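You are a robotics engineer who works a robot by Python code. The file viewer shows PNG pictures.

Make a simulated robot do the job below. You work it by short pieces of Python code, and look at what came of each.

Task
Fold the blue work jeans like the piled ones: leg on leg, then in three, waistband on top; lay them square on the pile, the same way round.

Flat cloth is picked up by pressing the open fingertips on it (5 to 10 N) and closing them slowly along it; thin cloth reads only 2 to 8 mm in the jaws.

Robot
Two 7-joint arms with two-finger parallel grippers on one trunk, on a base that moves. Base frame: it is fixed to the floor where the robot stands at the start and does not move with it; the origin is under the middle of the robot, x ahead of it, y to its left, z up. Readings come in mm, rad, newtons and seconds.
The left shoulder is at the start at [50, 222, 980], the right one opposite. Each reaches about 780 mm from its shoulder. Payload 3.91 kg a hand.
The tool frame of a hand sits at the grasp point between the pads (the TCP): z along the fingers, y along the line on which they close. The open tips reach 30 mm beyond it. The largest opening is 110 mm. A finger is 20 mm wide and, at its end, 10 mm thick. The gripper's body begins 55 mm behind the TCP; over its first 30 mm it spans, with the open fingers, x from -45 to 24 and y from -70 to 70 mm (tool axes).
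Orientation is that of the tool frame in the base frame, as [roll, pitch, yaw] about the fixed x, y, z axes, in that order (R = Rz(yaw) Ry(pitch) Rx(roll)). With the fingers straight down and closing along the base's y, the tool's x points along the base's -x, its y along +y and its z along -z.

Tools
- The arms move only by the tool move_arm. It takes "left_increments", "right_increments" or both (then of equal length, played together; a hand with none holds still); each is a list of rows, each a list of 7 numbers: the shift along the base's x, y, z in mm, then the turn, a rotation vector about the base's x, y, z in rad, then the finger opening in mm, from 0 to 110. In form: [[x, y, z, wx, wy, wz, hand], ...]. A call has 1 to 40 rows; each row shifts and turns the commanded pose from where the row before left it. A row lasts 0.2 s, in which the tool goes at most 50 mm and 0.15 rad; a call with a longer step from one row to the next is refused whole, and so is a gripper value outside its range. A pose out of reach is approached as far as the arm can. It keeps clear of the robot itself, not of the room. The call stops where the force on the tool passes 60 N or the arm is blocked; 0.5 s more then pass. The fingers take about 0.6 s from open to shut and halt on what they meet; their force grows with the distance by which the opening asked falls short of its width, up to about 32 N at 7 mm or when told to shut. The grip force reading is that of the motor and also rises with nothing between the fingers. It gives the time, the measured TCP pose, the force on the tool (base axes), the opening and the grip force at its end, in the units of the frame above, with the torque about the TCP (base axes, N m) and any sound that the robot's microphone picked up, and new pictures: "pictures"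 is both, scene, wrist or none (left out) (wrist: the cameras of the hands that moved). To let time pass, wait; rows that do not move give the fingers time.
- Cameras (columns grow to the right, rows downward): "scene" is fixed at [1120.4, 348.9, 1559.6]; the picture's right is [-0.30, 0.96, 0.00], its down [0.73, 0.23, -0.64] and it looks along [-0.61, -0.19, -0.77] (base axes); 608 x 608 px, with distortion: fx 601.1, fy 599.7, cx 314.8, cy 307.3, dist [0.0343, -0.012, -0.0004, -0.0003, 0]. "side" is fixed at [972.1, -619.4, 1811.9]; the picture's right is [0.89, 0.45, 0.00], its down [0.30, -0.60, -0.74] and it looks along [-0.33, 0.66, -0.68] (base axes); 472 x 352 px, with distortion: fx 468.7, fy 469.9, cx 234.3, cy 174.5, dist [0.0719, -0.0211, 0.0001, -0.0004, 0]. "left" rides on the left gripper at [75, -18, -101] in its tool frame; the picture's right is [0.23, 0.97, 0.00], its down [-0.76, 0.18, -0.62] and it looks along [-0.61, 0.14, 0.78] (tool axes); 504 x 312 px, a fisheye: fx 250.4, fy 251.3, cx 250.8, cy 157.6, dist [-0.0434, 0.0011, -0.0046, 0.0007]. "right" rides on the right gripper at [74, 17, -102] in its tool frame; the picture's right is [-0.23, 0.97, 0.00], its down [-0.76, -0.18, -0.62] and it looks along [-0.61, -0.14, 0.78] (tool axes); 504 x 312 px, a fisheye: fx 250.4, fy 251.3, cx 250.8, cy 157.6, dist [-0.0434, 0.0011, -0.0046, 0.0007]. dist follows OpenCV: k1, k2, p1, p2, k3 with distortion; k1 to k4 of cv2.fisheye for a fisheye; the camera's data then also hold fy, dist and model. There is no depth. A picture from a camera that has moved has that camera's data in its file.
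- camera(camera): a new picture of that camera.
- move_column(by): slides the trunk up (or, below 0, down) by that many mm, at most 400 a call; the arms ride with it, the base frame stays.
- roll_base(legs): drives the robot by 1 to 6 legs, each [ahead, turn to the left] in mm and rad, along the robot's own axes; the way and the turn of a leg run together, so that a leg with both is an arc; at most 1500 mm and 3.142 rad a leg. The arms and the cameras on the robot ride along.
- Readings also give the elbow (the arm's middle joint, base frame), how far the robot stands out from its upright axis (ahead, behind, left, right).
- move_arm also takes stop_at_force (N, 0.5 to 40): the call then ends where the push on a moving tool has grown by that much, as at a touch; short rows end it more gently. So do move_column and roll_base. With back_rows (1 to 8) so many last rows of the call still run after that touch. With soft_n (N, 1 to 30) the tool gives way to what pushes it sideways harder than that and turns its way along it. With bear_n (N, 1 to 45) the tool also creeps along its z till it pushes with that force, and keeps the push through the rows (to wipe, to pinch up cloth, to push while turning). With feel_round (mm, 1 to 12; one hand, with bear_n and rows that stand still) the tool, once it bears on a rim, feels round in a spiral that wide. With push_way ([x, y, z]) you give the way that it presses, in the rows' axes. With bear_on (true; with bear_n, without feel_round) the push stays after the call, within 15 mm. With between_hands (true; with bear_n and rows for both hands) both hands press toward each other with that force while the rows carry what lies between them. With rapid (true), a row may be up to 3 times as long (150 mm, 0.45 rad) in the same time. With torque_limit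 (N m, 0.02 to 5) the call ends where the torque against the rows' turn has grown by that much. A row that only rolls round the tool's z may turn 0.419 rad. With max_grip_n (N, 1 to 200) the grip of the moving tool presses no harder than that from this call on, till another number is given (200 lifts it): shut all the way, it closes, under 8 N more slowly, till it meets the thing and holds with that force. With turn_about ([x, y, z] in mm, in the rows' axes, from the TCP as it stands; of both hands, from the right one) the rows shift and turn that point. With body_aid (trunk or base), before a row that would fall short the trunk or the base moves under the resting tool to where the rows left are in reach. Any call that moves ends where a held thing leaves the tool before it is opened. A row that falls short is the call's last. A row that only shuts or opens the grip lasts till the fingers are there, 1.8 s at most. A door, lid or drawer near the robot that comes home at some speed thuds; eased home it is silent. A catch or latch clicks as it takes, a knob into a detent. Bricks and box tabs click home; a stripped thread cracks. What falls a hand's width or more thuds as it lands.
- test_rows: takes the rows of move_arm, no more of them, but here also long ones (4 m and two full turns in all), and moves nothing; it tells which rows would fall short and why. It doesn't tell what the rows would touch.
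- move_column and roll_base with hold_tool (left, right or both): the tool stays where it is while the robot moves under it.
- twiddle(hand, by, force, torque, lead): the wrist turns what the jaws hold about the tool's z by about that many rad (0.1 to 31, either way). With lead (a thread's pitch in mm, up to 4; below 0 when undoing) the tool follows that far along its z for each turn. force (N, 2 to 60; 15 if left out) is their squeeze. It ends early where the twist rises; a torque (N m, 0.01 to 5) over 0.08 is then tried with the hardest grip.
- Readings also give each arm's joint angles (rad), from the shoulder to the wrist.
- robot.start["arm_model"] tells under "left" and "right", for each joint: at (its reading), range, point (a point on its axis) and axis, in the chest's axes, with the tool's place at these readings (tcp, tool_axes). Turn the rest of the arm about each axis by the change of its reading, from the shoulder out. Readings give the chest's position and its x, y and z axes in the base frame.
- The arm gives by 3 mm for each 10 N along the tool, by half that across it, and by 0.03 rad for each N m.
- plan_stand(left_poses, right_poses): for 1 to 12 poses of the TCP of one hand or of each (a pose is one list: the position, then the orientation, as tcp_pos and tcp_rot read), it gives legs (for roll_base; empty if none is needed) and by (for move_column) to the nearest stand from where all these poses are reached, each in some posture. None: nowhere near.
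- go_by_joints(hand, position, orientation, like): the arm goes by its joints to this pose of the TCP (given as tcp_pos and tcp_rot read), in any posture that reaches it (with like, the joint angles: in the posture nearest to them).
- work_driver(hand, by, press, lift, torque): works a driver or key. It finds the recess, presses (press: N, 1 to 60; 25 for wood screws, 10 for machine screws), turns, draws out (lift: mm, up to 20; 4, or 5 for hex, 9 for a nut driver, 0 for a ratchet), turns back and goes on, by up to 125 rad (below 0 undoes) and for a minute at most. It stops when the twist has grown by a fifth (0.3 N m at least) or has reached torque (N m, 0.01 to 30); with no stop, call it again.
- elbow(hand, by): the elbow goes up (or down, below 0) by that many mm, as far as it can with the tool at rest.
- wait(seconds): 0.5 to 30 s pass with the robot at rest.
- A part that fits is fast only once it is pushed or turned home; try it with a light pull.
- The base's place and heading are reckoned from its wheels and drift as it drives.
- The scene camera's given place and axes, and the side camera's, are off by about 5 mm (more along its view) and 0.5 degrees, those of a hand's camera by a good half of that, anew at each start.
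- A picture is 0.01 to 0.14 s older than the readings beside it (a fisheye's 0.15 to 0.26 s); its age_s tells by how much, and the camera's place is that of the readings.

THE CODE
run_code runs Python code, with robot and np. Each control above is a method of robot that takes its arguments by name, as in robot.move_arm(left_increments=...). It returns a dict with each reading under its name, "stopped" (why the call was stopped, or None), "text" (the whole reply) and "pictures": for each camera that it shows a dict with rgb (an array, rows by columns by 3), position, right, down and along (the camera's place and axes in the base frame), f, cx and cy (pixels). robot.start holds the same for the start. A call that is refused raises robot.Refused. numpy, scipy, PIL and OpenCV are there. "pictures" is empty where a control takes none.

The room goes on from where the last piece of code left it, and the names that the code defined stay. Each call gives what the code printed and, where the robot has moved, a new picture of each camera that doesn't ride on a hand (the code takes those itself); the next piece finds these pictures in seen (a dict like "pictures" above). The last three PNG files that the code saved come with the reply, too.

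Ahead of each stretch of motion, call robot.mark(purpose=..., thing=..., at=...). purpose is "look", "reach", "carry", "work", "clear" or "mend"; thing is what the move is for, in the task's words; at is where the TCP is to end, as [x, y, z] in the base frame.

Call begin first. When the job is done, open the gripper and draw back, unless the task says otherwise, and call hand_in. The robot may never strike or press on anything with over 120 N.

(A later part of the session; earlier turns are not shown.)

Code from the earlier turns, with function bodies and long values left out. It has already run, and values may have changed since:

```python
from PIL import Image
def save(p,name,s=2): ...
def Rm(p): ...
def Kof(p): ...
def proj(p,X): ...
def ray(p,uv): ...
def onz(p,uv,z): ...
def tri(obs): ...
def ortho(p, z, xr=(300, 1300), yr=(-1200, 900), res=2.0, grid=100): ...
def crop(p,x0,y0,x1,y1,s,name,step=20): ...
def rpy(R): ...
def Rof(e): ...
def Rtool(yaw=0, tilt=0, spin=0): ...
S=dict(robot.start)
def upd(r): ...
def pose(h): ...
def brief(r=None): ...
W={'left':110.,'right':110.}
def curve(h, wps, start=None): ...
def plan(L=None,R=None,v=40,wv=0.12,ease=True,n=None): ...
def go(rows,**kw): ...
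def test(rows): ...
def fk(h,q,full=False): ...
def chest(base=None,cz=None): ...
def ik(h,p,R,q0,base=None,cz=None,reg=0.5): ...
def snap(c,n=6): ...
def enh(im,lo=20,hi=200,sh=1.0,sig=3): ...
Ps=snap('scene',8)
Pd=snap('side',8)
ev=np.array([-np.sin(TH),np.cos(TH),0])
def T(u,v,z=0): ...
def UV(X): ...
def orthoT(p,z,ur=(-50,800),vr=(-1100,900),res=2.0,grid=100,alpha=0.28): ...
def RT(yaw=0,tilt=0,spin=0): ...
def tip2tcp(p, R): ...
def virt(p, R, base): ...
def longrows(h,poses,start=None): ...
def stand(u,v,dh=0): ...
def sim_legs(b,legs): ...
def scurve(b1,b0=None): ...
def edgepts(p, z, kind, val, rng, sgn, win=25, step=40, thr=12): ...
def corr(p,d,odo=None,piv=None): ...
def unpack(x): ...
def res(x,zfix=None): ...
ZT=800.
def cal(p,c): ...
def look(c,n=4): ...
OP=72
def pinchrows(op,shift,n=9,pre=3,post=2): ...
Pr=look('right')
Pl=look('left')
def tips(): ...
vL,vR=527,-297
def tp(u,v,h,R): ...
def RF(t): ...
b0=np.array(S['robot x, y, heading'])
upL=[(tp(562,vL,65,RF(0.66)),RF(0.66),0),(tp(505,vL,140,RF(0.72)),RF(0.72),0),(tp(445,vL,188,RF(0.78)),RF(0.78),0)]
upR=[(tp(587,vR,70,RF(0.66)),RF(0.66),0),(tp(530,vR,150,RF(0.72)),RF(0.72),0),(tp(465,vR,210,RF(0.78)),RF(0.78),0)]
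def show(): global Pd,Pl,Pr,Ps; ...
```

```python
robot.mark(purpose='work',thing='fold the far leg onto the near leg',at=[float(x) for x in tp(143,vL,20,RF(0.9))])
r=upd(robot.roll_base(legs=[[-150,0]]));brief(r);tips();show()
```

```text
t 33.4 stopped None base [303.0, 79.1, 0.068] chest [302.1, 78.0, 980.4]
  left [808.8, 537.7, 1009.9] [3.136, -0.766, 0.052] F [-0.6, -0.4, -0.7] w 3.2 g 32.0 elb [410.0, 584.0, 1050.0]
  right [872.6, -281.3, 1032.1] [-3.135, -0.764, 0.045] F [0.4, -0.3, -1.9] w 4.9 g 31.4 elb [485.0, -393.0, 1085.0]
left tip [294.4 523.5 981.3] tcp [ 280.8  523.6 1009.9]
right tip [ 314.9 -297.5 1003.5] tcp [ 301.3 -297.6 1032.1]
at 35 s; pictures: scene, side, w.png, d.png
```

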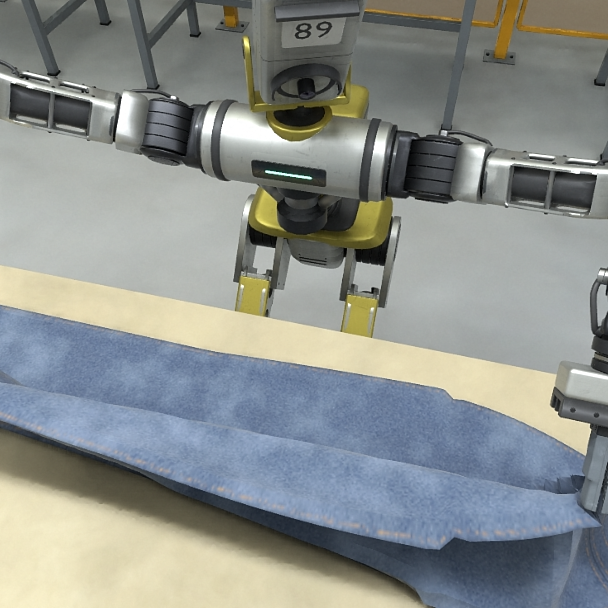

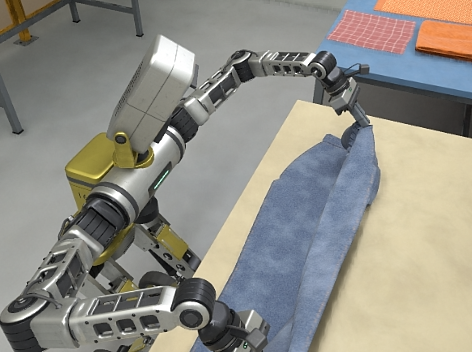

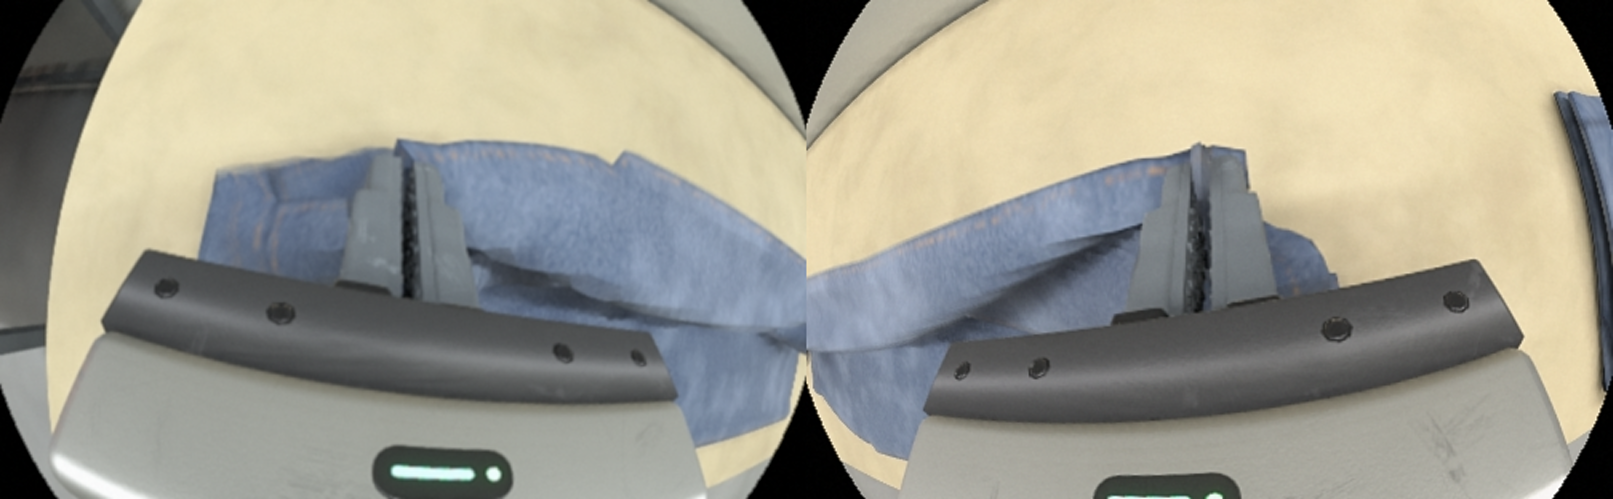

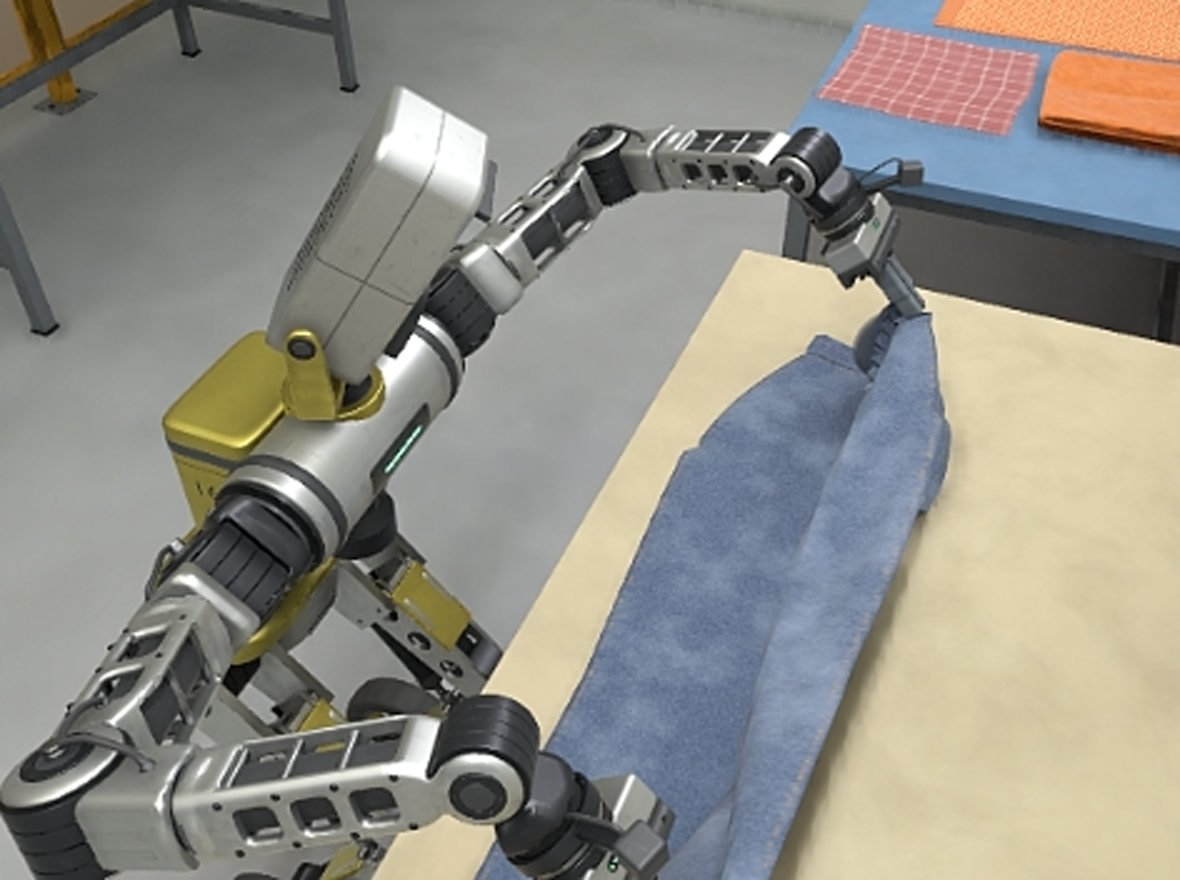

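```python
crop(Pd,280,100,420,260,6,'a.png',10)
print(UV(tri([(Ps,(440,549)),(Pd,(377,169))])[0]),tri([(Ps,(440,549)),(Pd,(377,169))])[1])
def gp(u,v,h,R):
    # grip point 22 mm beyond the TCP
    return T(u,v,ZT+h)-22*R[:,2]
def gpt():
    for h in('left','right'):
        p,R=pose(h);print(h,'grip',np.round(UV(p+22*R[:,2])-[0,0,ZT],1))
gpt()
for dz in (0,60,120):
  for tl in (1.2,1.45):
    sl=[(gp(285,528,195,RF(1.6))-[0,0,dz],RF(1.6))]+[(gp(u,528,h,RF(t))-[0,0,dz],RF(t)) for u,h,t in[(210,130,1.6),(140,45,tl)]]
    sr=[(gp(300,-302,205,RF(1.6))-[0,0,dz],RF(1.6))]+[(gp(u,-302,h,RF(t))-[0,0,dz],RF(t)) for u,h,t in[(210,125,1.6),(115,45,tl)]]
    print(dz,tl,robot.test_rows(left_increments=longrows('left',sl),right_increments=longrows('right',sr))['text'][:600])
```

```text
[365.1214 387.2185 950.0695] [np.float64(1.5994372633742213), np.float64(1.599437263373978)]
left grip [296.  523.5 194. ]
right grip [ 316.6 -297.6  216.2]
0 1.2 right hand would fall short: row 3 (row 3: joint 4 at its end (1 is at the shoulder); short by 11.0 mm and 0.035 rad; the last pose is in reach with the trunk moved by 50.0 mm; with body_aid the robot looks for a place from which the rows are in reach)
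0 1.45 every row is in reach
60 1.2 every row is in reach
60 1.45 every row is in reach
120 1.2 every row is in reach
120 1.45 every row is in reach
at 37 s; pictures: scene, side, a.png
```

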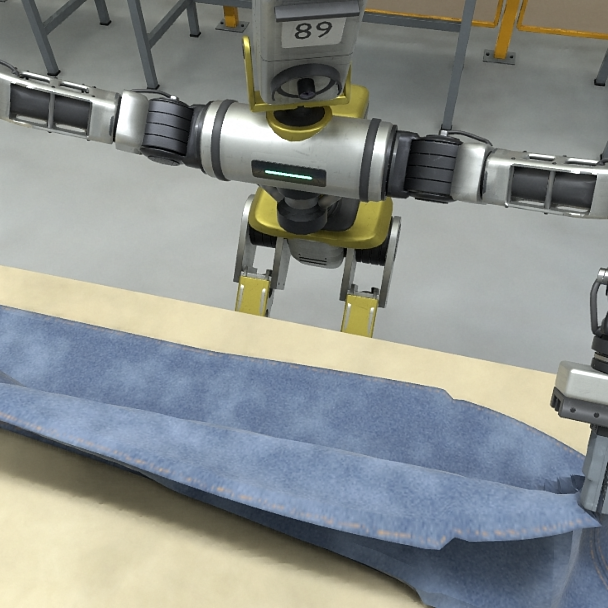

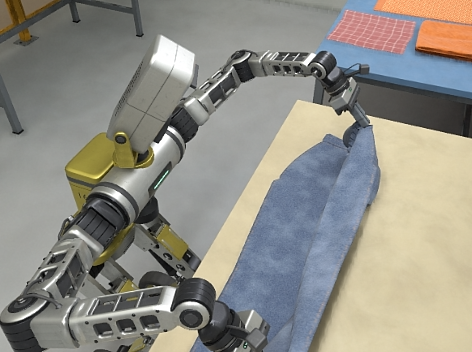

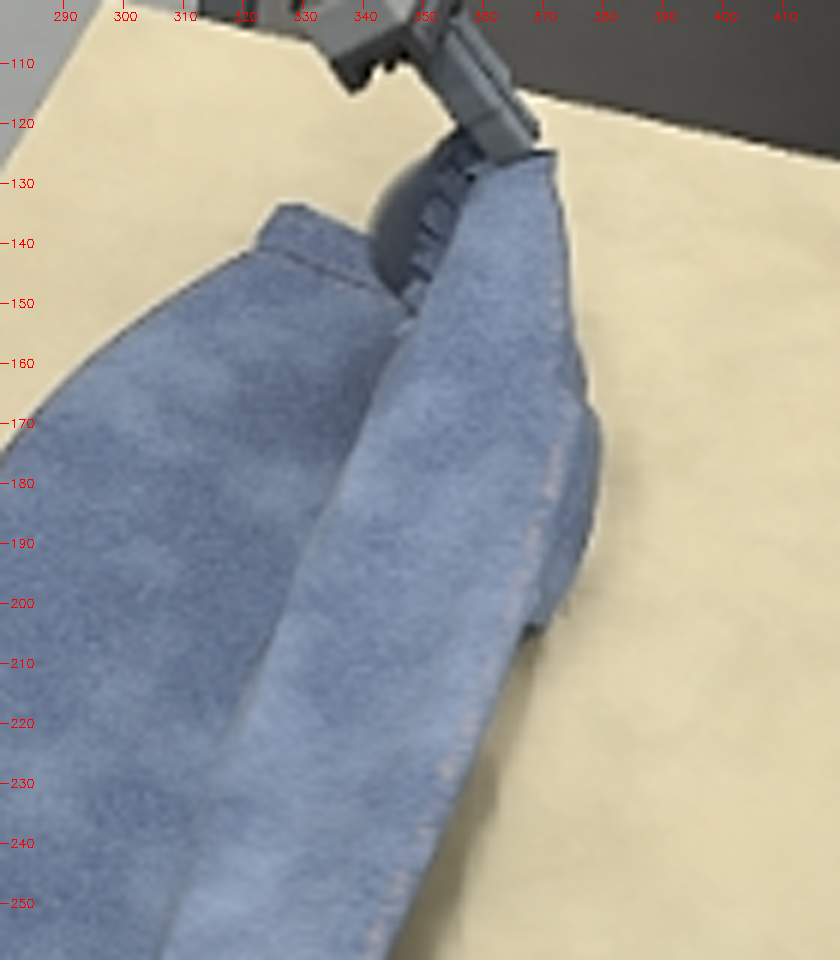

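```python
t=1.8
L=[(gp(272,529,196,RF(t)),RF(t),0)];R_=[(gp(290,-303,200,RF(t)),RF(t),0)]
rows=plan(L,R_,wv=0.12);t_=test(rows)
if 'every row' in t_['text']:
    r=go(rows);gpt();show()
```

```text
10 rows: every row is in reach
t 44.1 stopped stopped in row 5 (right hand): the arm was blocked (forearm on something outside); the commanded pose is now the measured one base [296.2, 77.9, 0.069] chest [301.6, 77.8, 980.4]
  left [798.8, 537.0, 1003.6] [3.131, -1.103, 0.049] F [-1.1, -0.1, -1.8] w 3.4 g 32.3 elb [450.0, 553.0, 864.0]
  right [860.9, -283.6, 1023.5] [-3.133, -1.117, 0.047] F [-0.4, 2.0, -2.3] w 4.9 g 32.3 elb [550.0, -342.0, 860.0]
left grip [290.4 523.2 193.7]
right grip [ 309.3 -299.2  213.9]
at 45 s; pictures: scene, side, w.png, d.png
```

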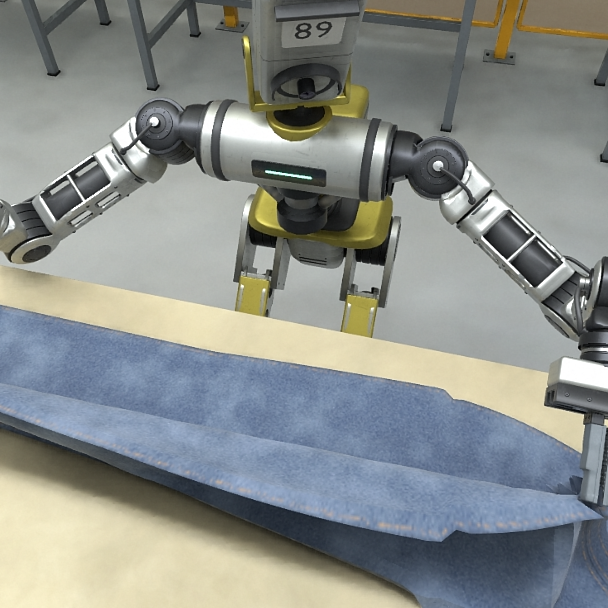

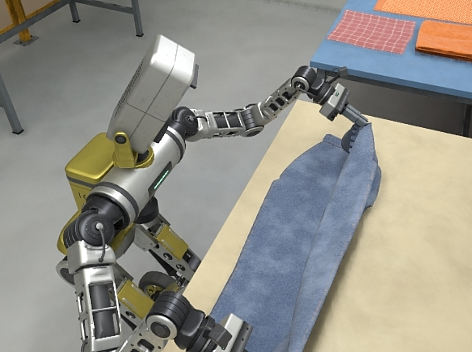

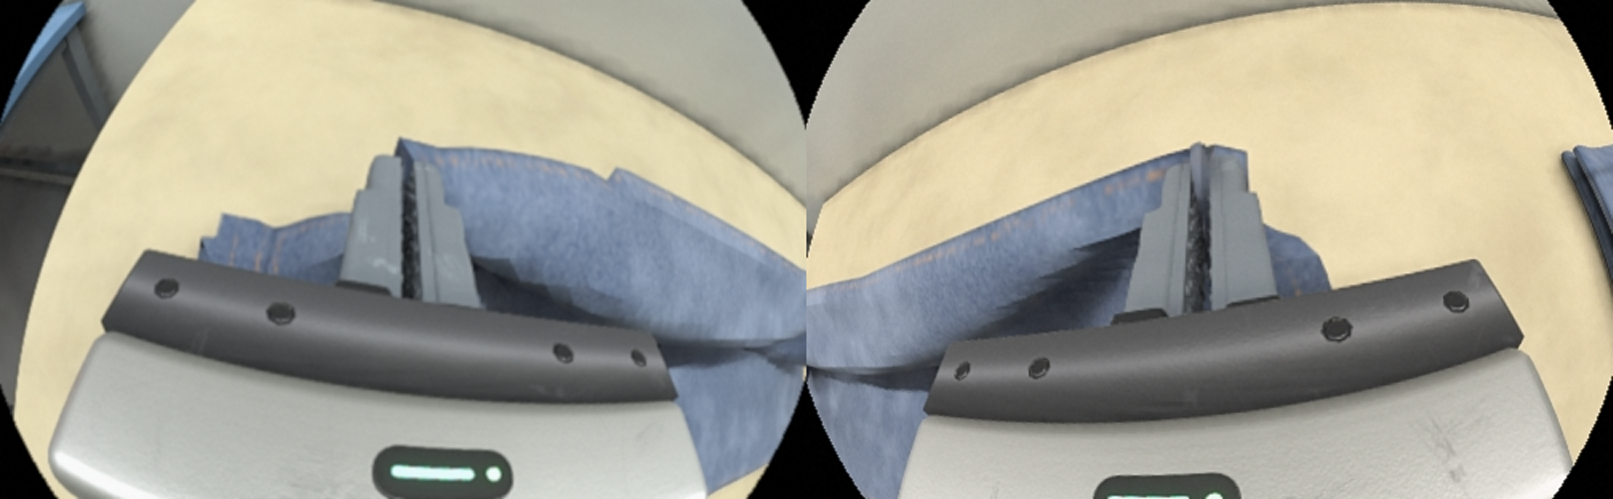

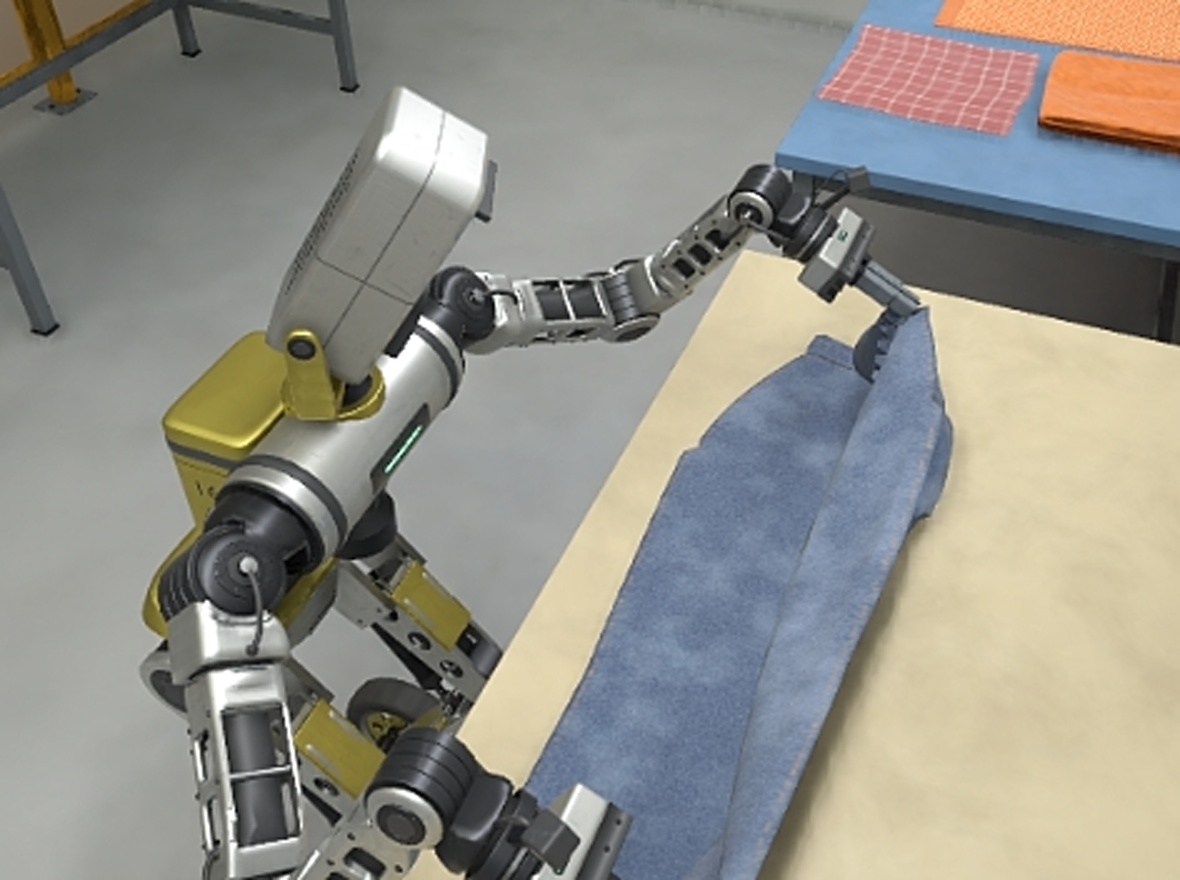

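```python
print(S['text'][-900:])
def tabdist(X):
    a=UV(X);du=max(0-a[0],0);dv=max(a[1]-850,-1050-a[1],0);dz=max(a[2]-ZT,0)
    return np.sqrt(du*du+dv*dv+dz*dz)
def worst(h,p,R,cz=None,base=None):
    c,Rc=chest(base,cz);sh=c+Rc@np.array([50,222 if h=='left' else -222,0]);w=np.array(p)-190*R[:,2]
    d=np.linalg.norm(w-sh);a,b=298.,289.
    if d>=a+b: return d,None,None
    n=(w-sh)/d;x=(a*a-b*b+d*d)/(2*d);rr=np.sqrt(max(a*a-x*x,0))
    e1=np.cross(n,[0,0,1]);e1/=np.linalg.norm(e1);e2=np.cross(n,e1)
    best=1e9
    for ph in np.linspace(0,2*np.pi,73):
        e=sh+n*x+rr*(np.cos(ph)*e1+np.sin(ph)*e2)
        best=min(best,min(tabdist(e+(w-e)*s) for s in np.linspace(0,1,6)))
    return round(d),round(best),round(tabdist(w))
for cz in (1130,1180,1230):
    print(cz)
    for u,h,t in[(290,200,1.1),(280,200,1.8),(215,140,1.8),(160,85,1.65),(120,45,1.45)]:
        print('  ',u,h,t,worst('left',gp(u+20*(u<200),528,h,RF(t)),RF(t),cz),worst('right',gp(u,-302,h,RF(t)),RF(t),cz))
```

```text
elbow: [450.0, 553.0, 864.0]
right_tcp_pos: [860.9, -283.6, 1023.5]
right_tcp_rot: [-3.133, -1.117, 0.047]
right_contact_force: [-0.4, 2.0, -2.3]
right_ft_torque: [-0.21, -0.23, 0.09]
right_width: 4.9
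right_gripper_force: 32.3
right_joint angles: [0.853, 0.799, 0.04, 1.871, -2.372, 1.552, 0.195]
right_elbow: [550.0, -342.0, 860.0]
left joints allow a turn about the tool's z of: [3.316, -3.491]
right joints allow a turn about the tool's z of: [3.316, -3.491]
the right forearm leant on something, up to 27 N
trunk travel left (down, up): [-222.0, 260.0]
robot x, y, heading: [296.2, 77.9, 0.069]
stands out: [560.0, 290.0, 530.0, 500.0]
chest position: [301.6, 77.8, 980.4]
chest axes: [[0.9977, 0.068, -0.0003], [-0.068, 0.9977, 0.0], [0.0003, 0.0, 1.0]]
stops so far: 2
stopped in row 5 (right hand): the arm was blocked (forearm on something outside); the commanded pose is now the measured one
1130
   290 200 1.1 (378, 101, 296) (350, 92, 296)
   280 200 1.8 (397, 94, 152) (370, 95, 152)
   215 140 1.8 (387, 84, 92) (361, 85, 92)
   160 85 1.65 (382, 75, 75) (348, 85, 85)
   120 45 1.45 (364, 99, 100) (331, 109, 115)
1180
   290 200 1.1 (386, 139, 296) (358, 132, 296)
   280 200 1.8 (421, 125, 152) (397, 126, 152)
   215 140 1.8 (420, 92, 92) (396, 92, 92)
   160 85 1.65 (418, 75, 75) (387, 85, 85)
   120 45 1.45 (401, 100, 100) (371, 115, 115)
1230
   290 200 1.1 (400, 181, 296) (373, 177, 296)
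   280 200 1.8 (450, 148, 152) (428, 146, 152)
   215 140 1.8 (455, 92, 92) (434, 92, 92)
   160 85 1.65 (456, 75, 75) (428, 85, 85)
   120 45 1.45 (441, 100, 100) (414, 115, 115)
at 45 s; pictures: none, as the robot has not moved
```

```python
robot.mark(purpose='mend',thing='raise the trunk so that the elbows clear the table',at=[float(x) for x in pose('right')[0]])
r=upd(robot.move_column(by=180,hold_tool='both'));brief(r);gpt()
if not r['stopped']:
    t=1.8
    L=[(gp(272,529,196,RF(t)),RF(t),0)];R_=[(gp(290,-303,200,RF(t)),RF(t),0)]
    rows=plan(L,R_,wv=0.12);t_=test(rows)
    if 'every row' in t_['text']:
        robot.mark(purpose='work',thing='fold the far leg onto the near leg',at=[float(x) for x in gp(140,528,42,RF(1.35))])
        r=go(rows);gpt()
show()
```

```text
t 48.7 stopped None base [296.2, 78.0, 0.069] chest [301.6, 77.9, 1160.3]
  left [798.2, 537.3, 1002.7] [3.131, -1.103, 0.049] F [1.1, -0.1, -0.9] w 3.4 g 31.8 elb [375.0, 512.0, 951.0]
  right [860.8, -282.9, 1022.6] [-3.131, -1.117, 0.045] F [-0.7, -0.5, -2.2] w 4.9 g 32.1 elb [456.0, -320.0, 939.0]
left grip [289.8 523.5 192.8]
right grip [ 309.2 -298.5  213. ]
7 rows: every row is in reach
t 50.7 stopped None base [296.2, 78.0, 0.069] chest [301.6, 77.8, 1160.3]
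  left [778.4, 540.9, 991.9] [-0.017, -1.34, -3.07] F [-1.1, -1.7, -1.8] w 3.4 g 31.1 elb [305.0, 520.0, 958.0]
  right [839.7, -288.7, 995.3] [0.009, -1.347, -3.098] F [0.2, 0.2, -3.6] w 5.0 g 32.3 elb [369.0, -302.9, 910.0]
left grip [272.  528.5 196.9]
right grip [ 289.6 -303.2  200.2]
at 51 s; pictures: scene, side, w.png, d.png
```

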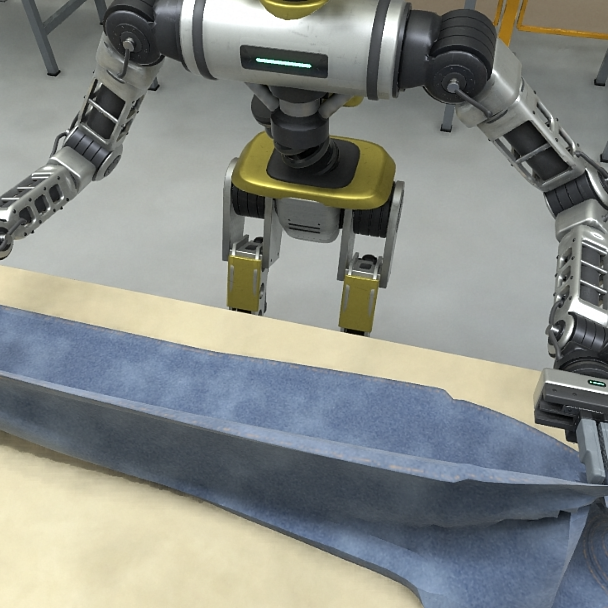

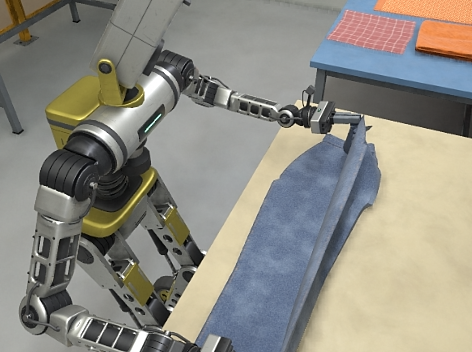

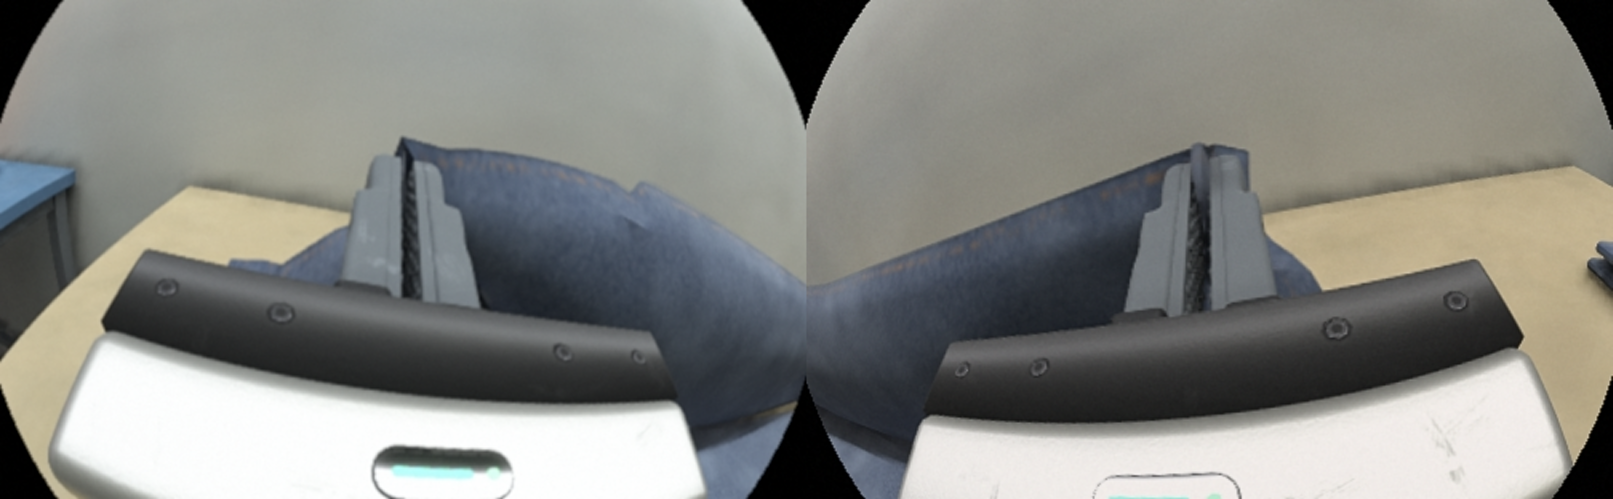

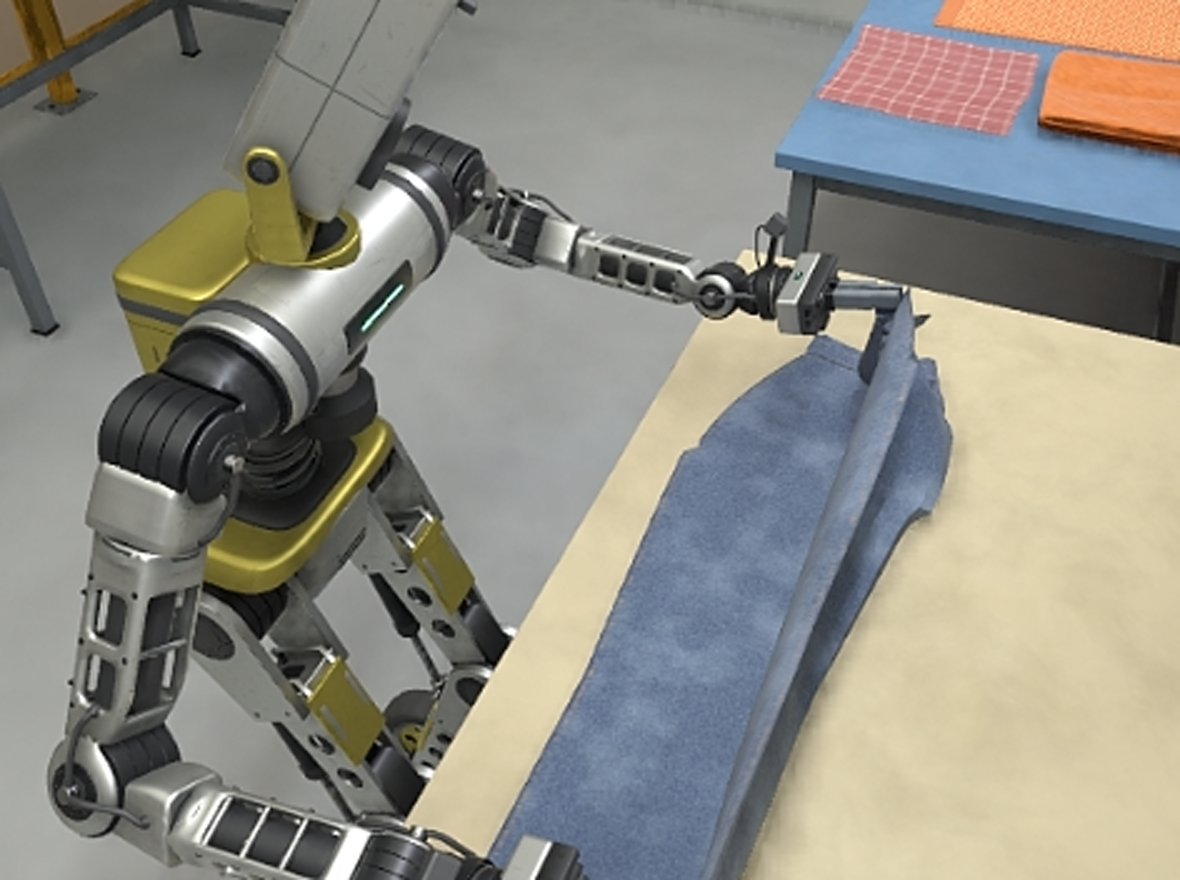

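```python
L=[(gp(245,529,160,RF(1.8)),RF(1.8),0),(gp(218,529,122,RF(1.75)),RF(1.75),0),(gp(192,529,85,RF(1.62)),RF(1.62),0)]
R_=[(gp(268,-303,158,RF(1.8)),RF(1.8),0),(gp(228,-303,118,RF(1.75)),RF(1.75),0),(gp(185,-303,85,RF(1.62)),RF(1.62),0)]
rows=plan(L,R_,v=22,wv=0.1);t_=test(rows)
if 'every row' in t_['text']:
    r=go(rows);gpt();show()
    Image.fromarray(np.vstack([orthoT(Ps,808,(-20,480),(-420,750),1.0,50),orthoT(Pd,808,(-20,480),(-420,750),1.0,50)])).save('o.png')
```

```text
9 rows: every row is in reach
t 53.4 stopped None base [296.2, 78.0, 0.069] chest [301.6, 78.0, 1160.3]
  left [697.4, 537.6, 884.4] [0.108, -1.518, 3.087] F [-0.4, 0.4, 0.3] w 3.4 g 31.9 elb [241.0, 526.0, 986.0]
  right [735.2, -293.9, 884.8] [-0.014, -1.515, -3.072] F [1.6, 0.2, -2.7] w 4.9 g 31.7 elb [266.0, -322.0, 945.0]
left grip [191.5 529.4  85.6]
right grip [ 185.4 -302.9   86. ]
at 54 s; pictures: scene, side, w.png, d.png, o.png
```

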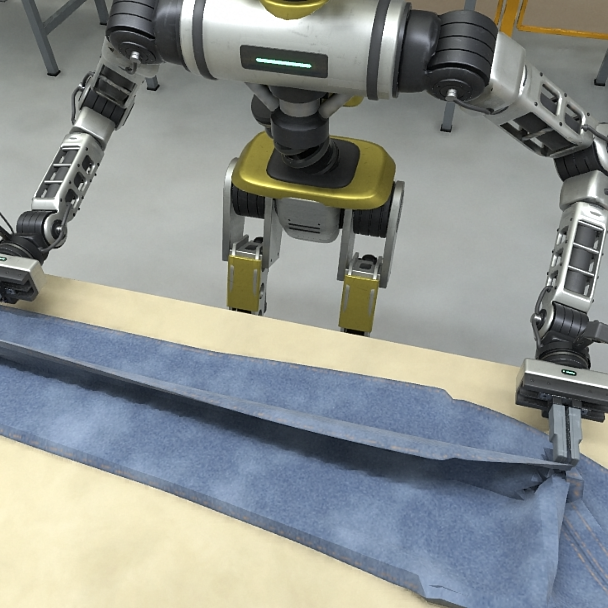

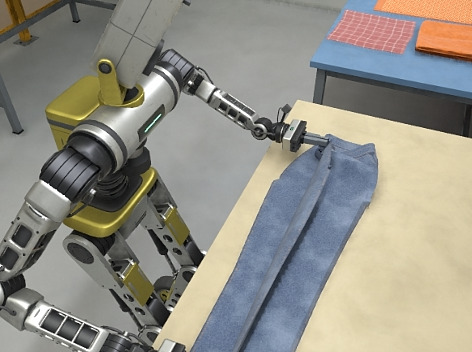

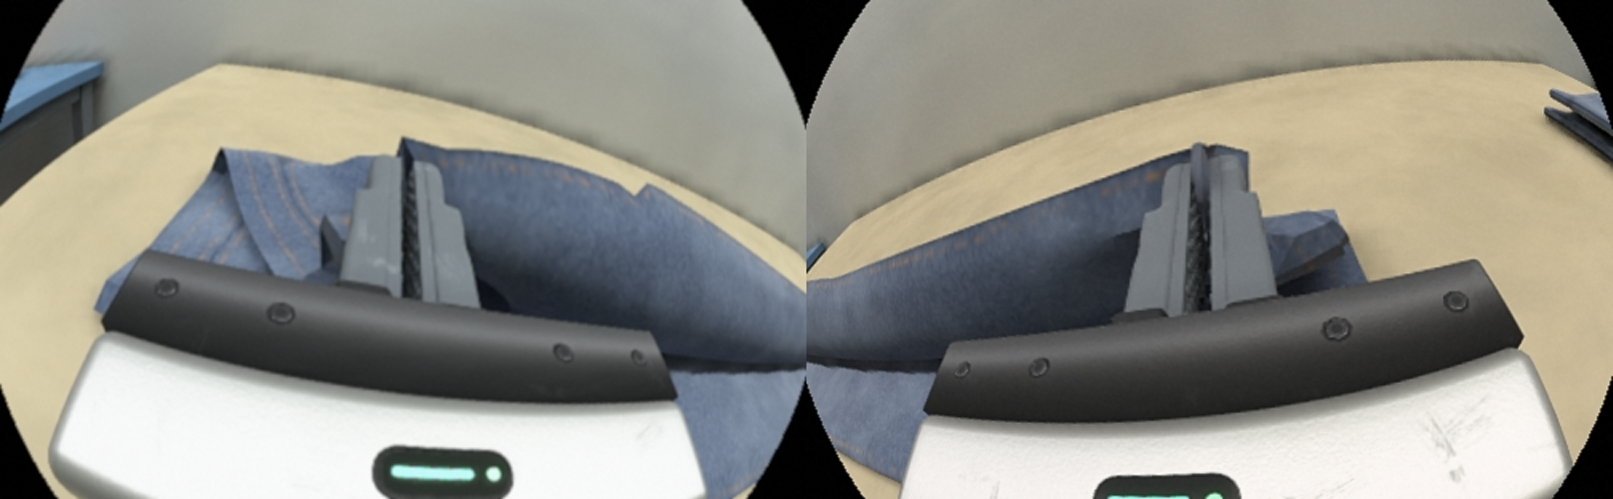

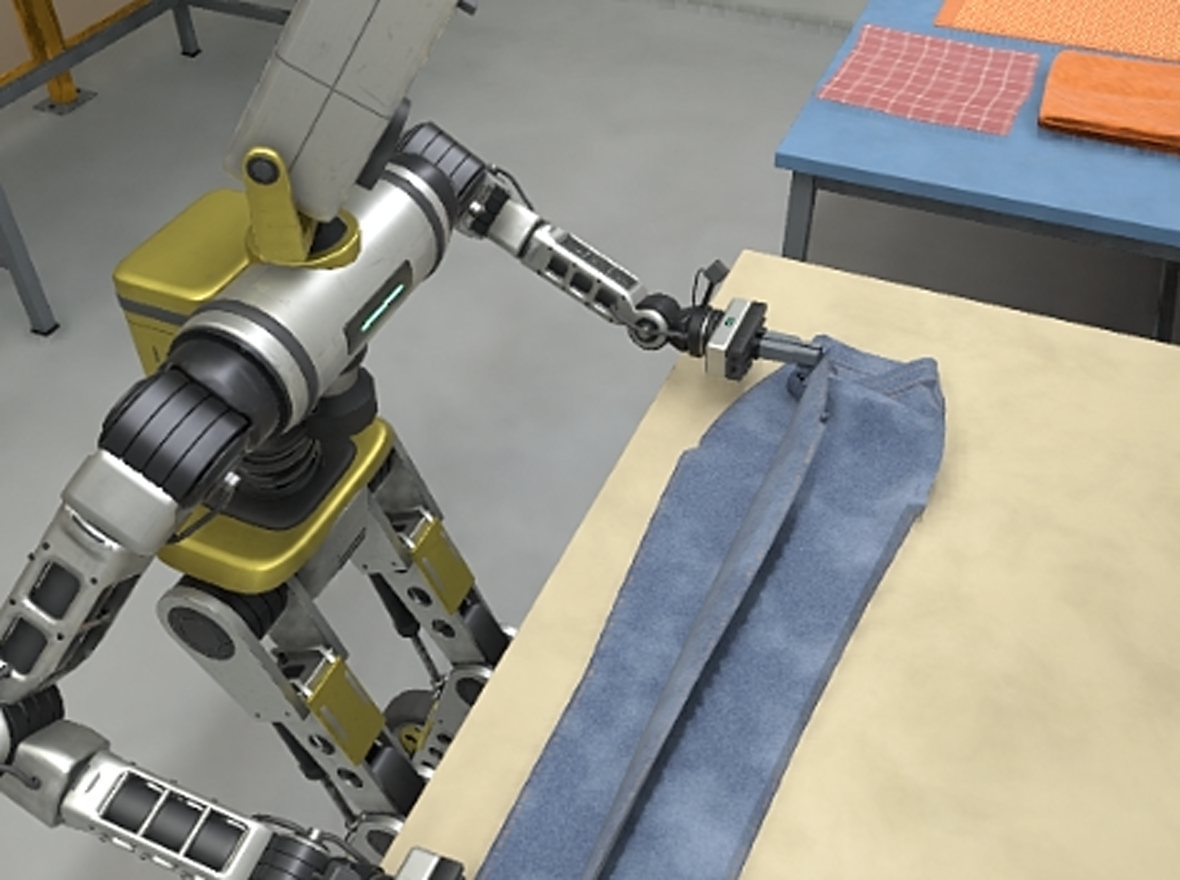

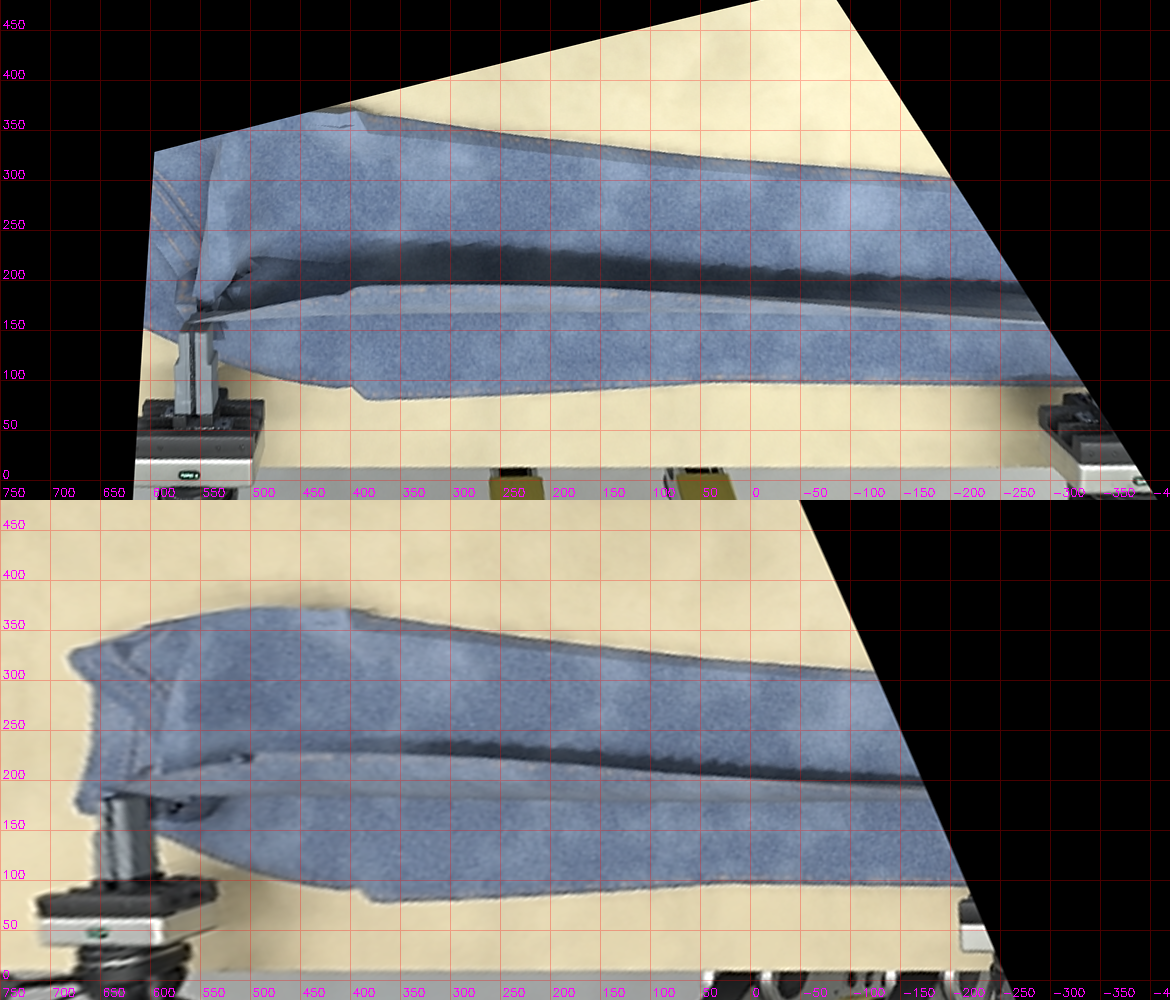

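```python
L=[(gp(160,530,50,RF(1.42)),RF(1.42),0)];R_=[(gp(143,-304,50,RF(1.42)),RF(1.42),0)]
rows=plan(L,R_,v=14,wv=0.06);t_=test(rows)
def top(z=808,ur=(-20,480),vr=(-420,750)):
    Image.fromarray(np.vstack([orthoT(Ps,z,ur,vr,1.0,50),orthoT(Pd,z,ur,vr,1.0,50)])).save('o.png')
if 'every row' in t_['text']:
    r=go(rows);gpt();show();top()
```

```text
5 rows: every row is in reach
t 55.0 stopped None base [296.2, 78.0, 0.069] chest [301.6, 77.8, 1160.3]
  left [666.5, 536.0, 854.2] [-3.14, -1.421, 0.047] F [2.3, 1.2, 0.8] w 3.4 g 31.7 elb [213.0, 519.0, 996.0]
  right [693.6, -297.0, 852.8] [3.131, -1.422, 0.061] F [0.7, 0.6, -1.2] w 5.0 g 32.2 elb [228.0, -314.0, 961.0]
left grip [160.3 529.3  50.9]
right grip [ 143.5 -303.9   49.5]
at 56 s; pictures: scene, side, w.png, d.png, o.png
```

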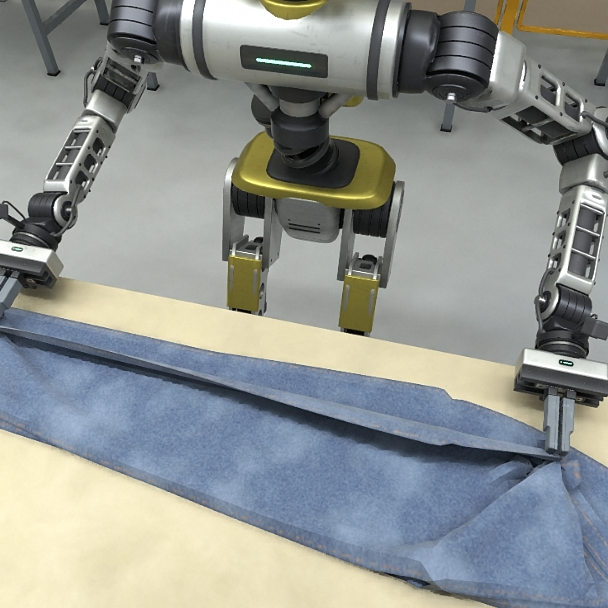

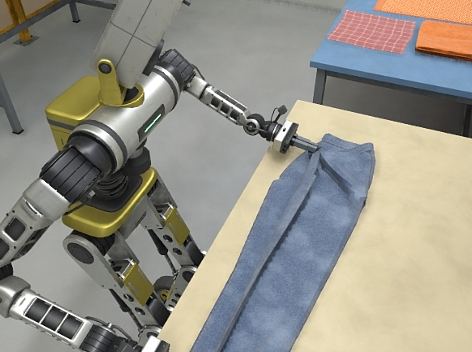

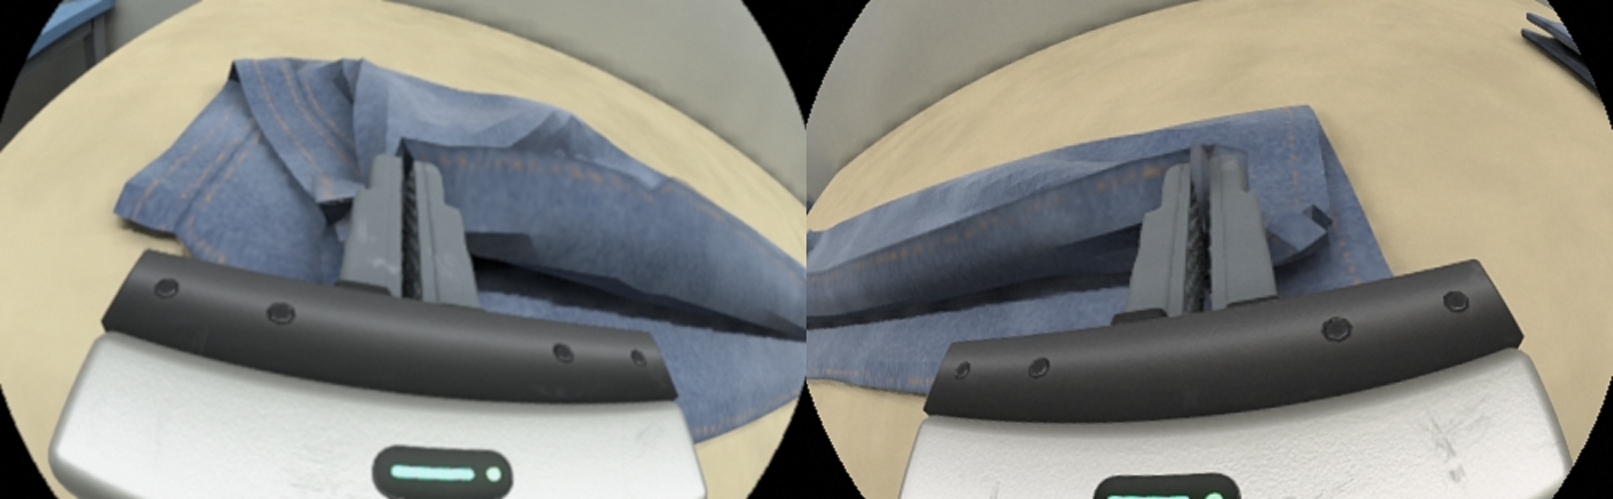

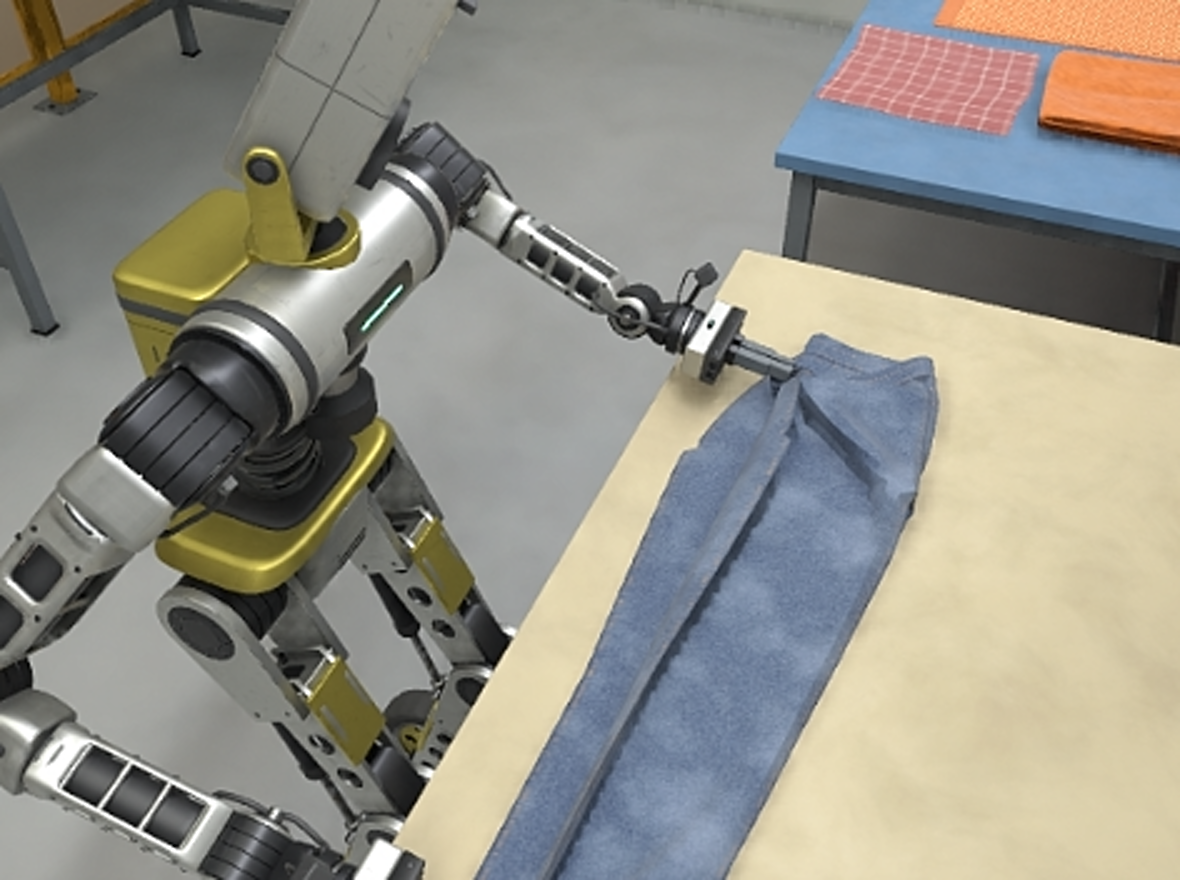

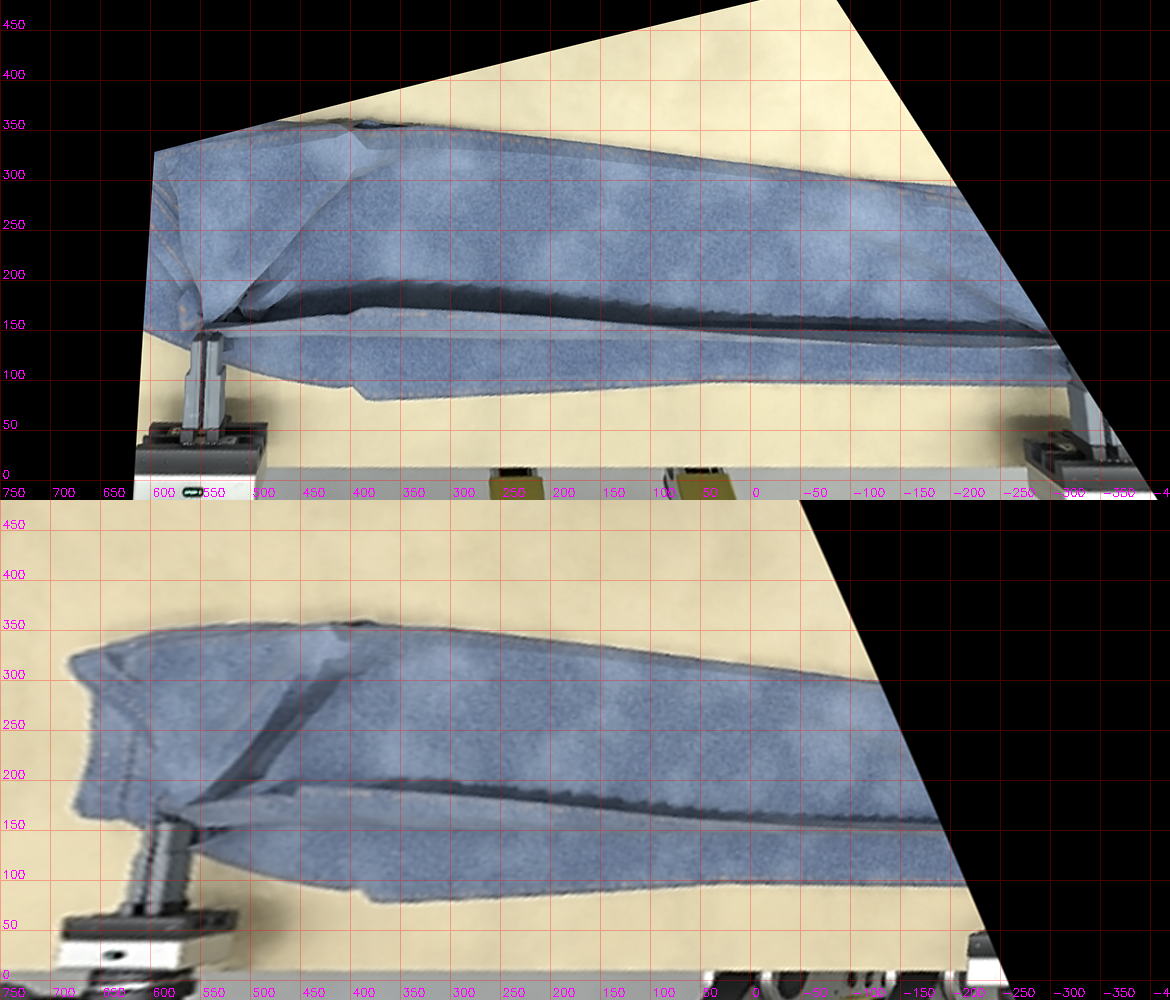

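```python
L=[(gp(158,555,50,RF(1.42)),RF(1.42),66),(gp(95,562,72,RF(1.32)),RF(1.32),76),(gp(75,565,120,RF(1.1)),RF(1.1),76)]
R_=[(gp(141,-329,50,RF(1.42)),RF(1.42),66),(gp(80,-336,72,RF(1.32)),RF(1.32),76),(gp(65,-340,120,RF(1.1)),RF(1.1),76)]
rows=plan([L[0]],[R_[0]],n=4,ease=False)
W0=dict(W);W.update(left=66,right=66)
import copy
def plan_from(startL,startR,L,R,**kw):
    keep=dict(S)
    for h,s in(('left',startL),('right',startR)):
        if s is not None: S[h+'_tcp_pos']=list(s[0]);S[h+'_tcp_rot']=list(rpy(s[1]))
    Wk=dict(W)
    for h,s in(('left',startL),('right',startR)):
        if s is not None: W[h]=s[2]
    try: return plan(L,R,**kw)
    finally: S.update(keep);W.update(Wk)
W.update(W0)
def cat(*rs): return {k:sum((r[k] for r in rs),[]) for k in rs[0]}
rows=cat(rows,plan_from(L[0],R_[0],L[1:],R_[1:],v=25))
t_=test(rows)
if 'every row' in t_['text']:
    robot.mark(purpose='clear',thing='let go of the folded leg',at=[float(x) for x in L[-1][0]])
    r=go(rows);gpt();show();top()
```

```text
10 rows: left hand would fall short: row 9, 10 (row 9: joint 1 at its end (1 is at the shoulder); short by 24.0 mm and 0.087 rad; another posture of the arm reaches the last pose; with body_aid the robot looks for a place from which the rows are in reach)
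at 56 s; pictures: scene, side
```

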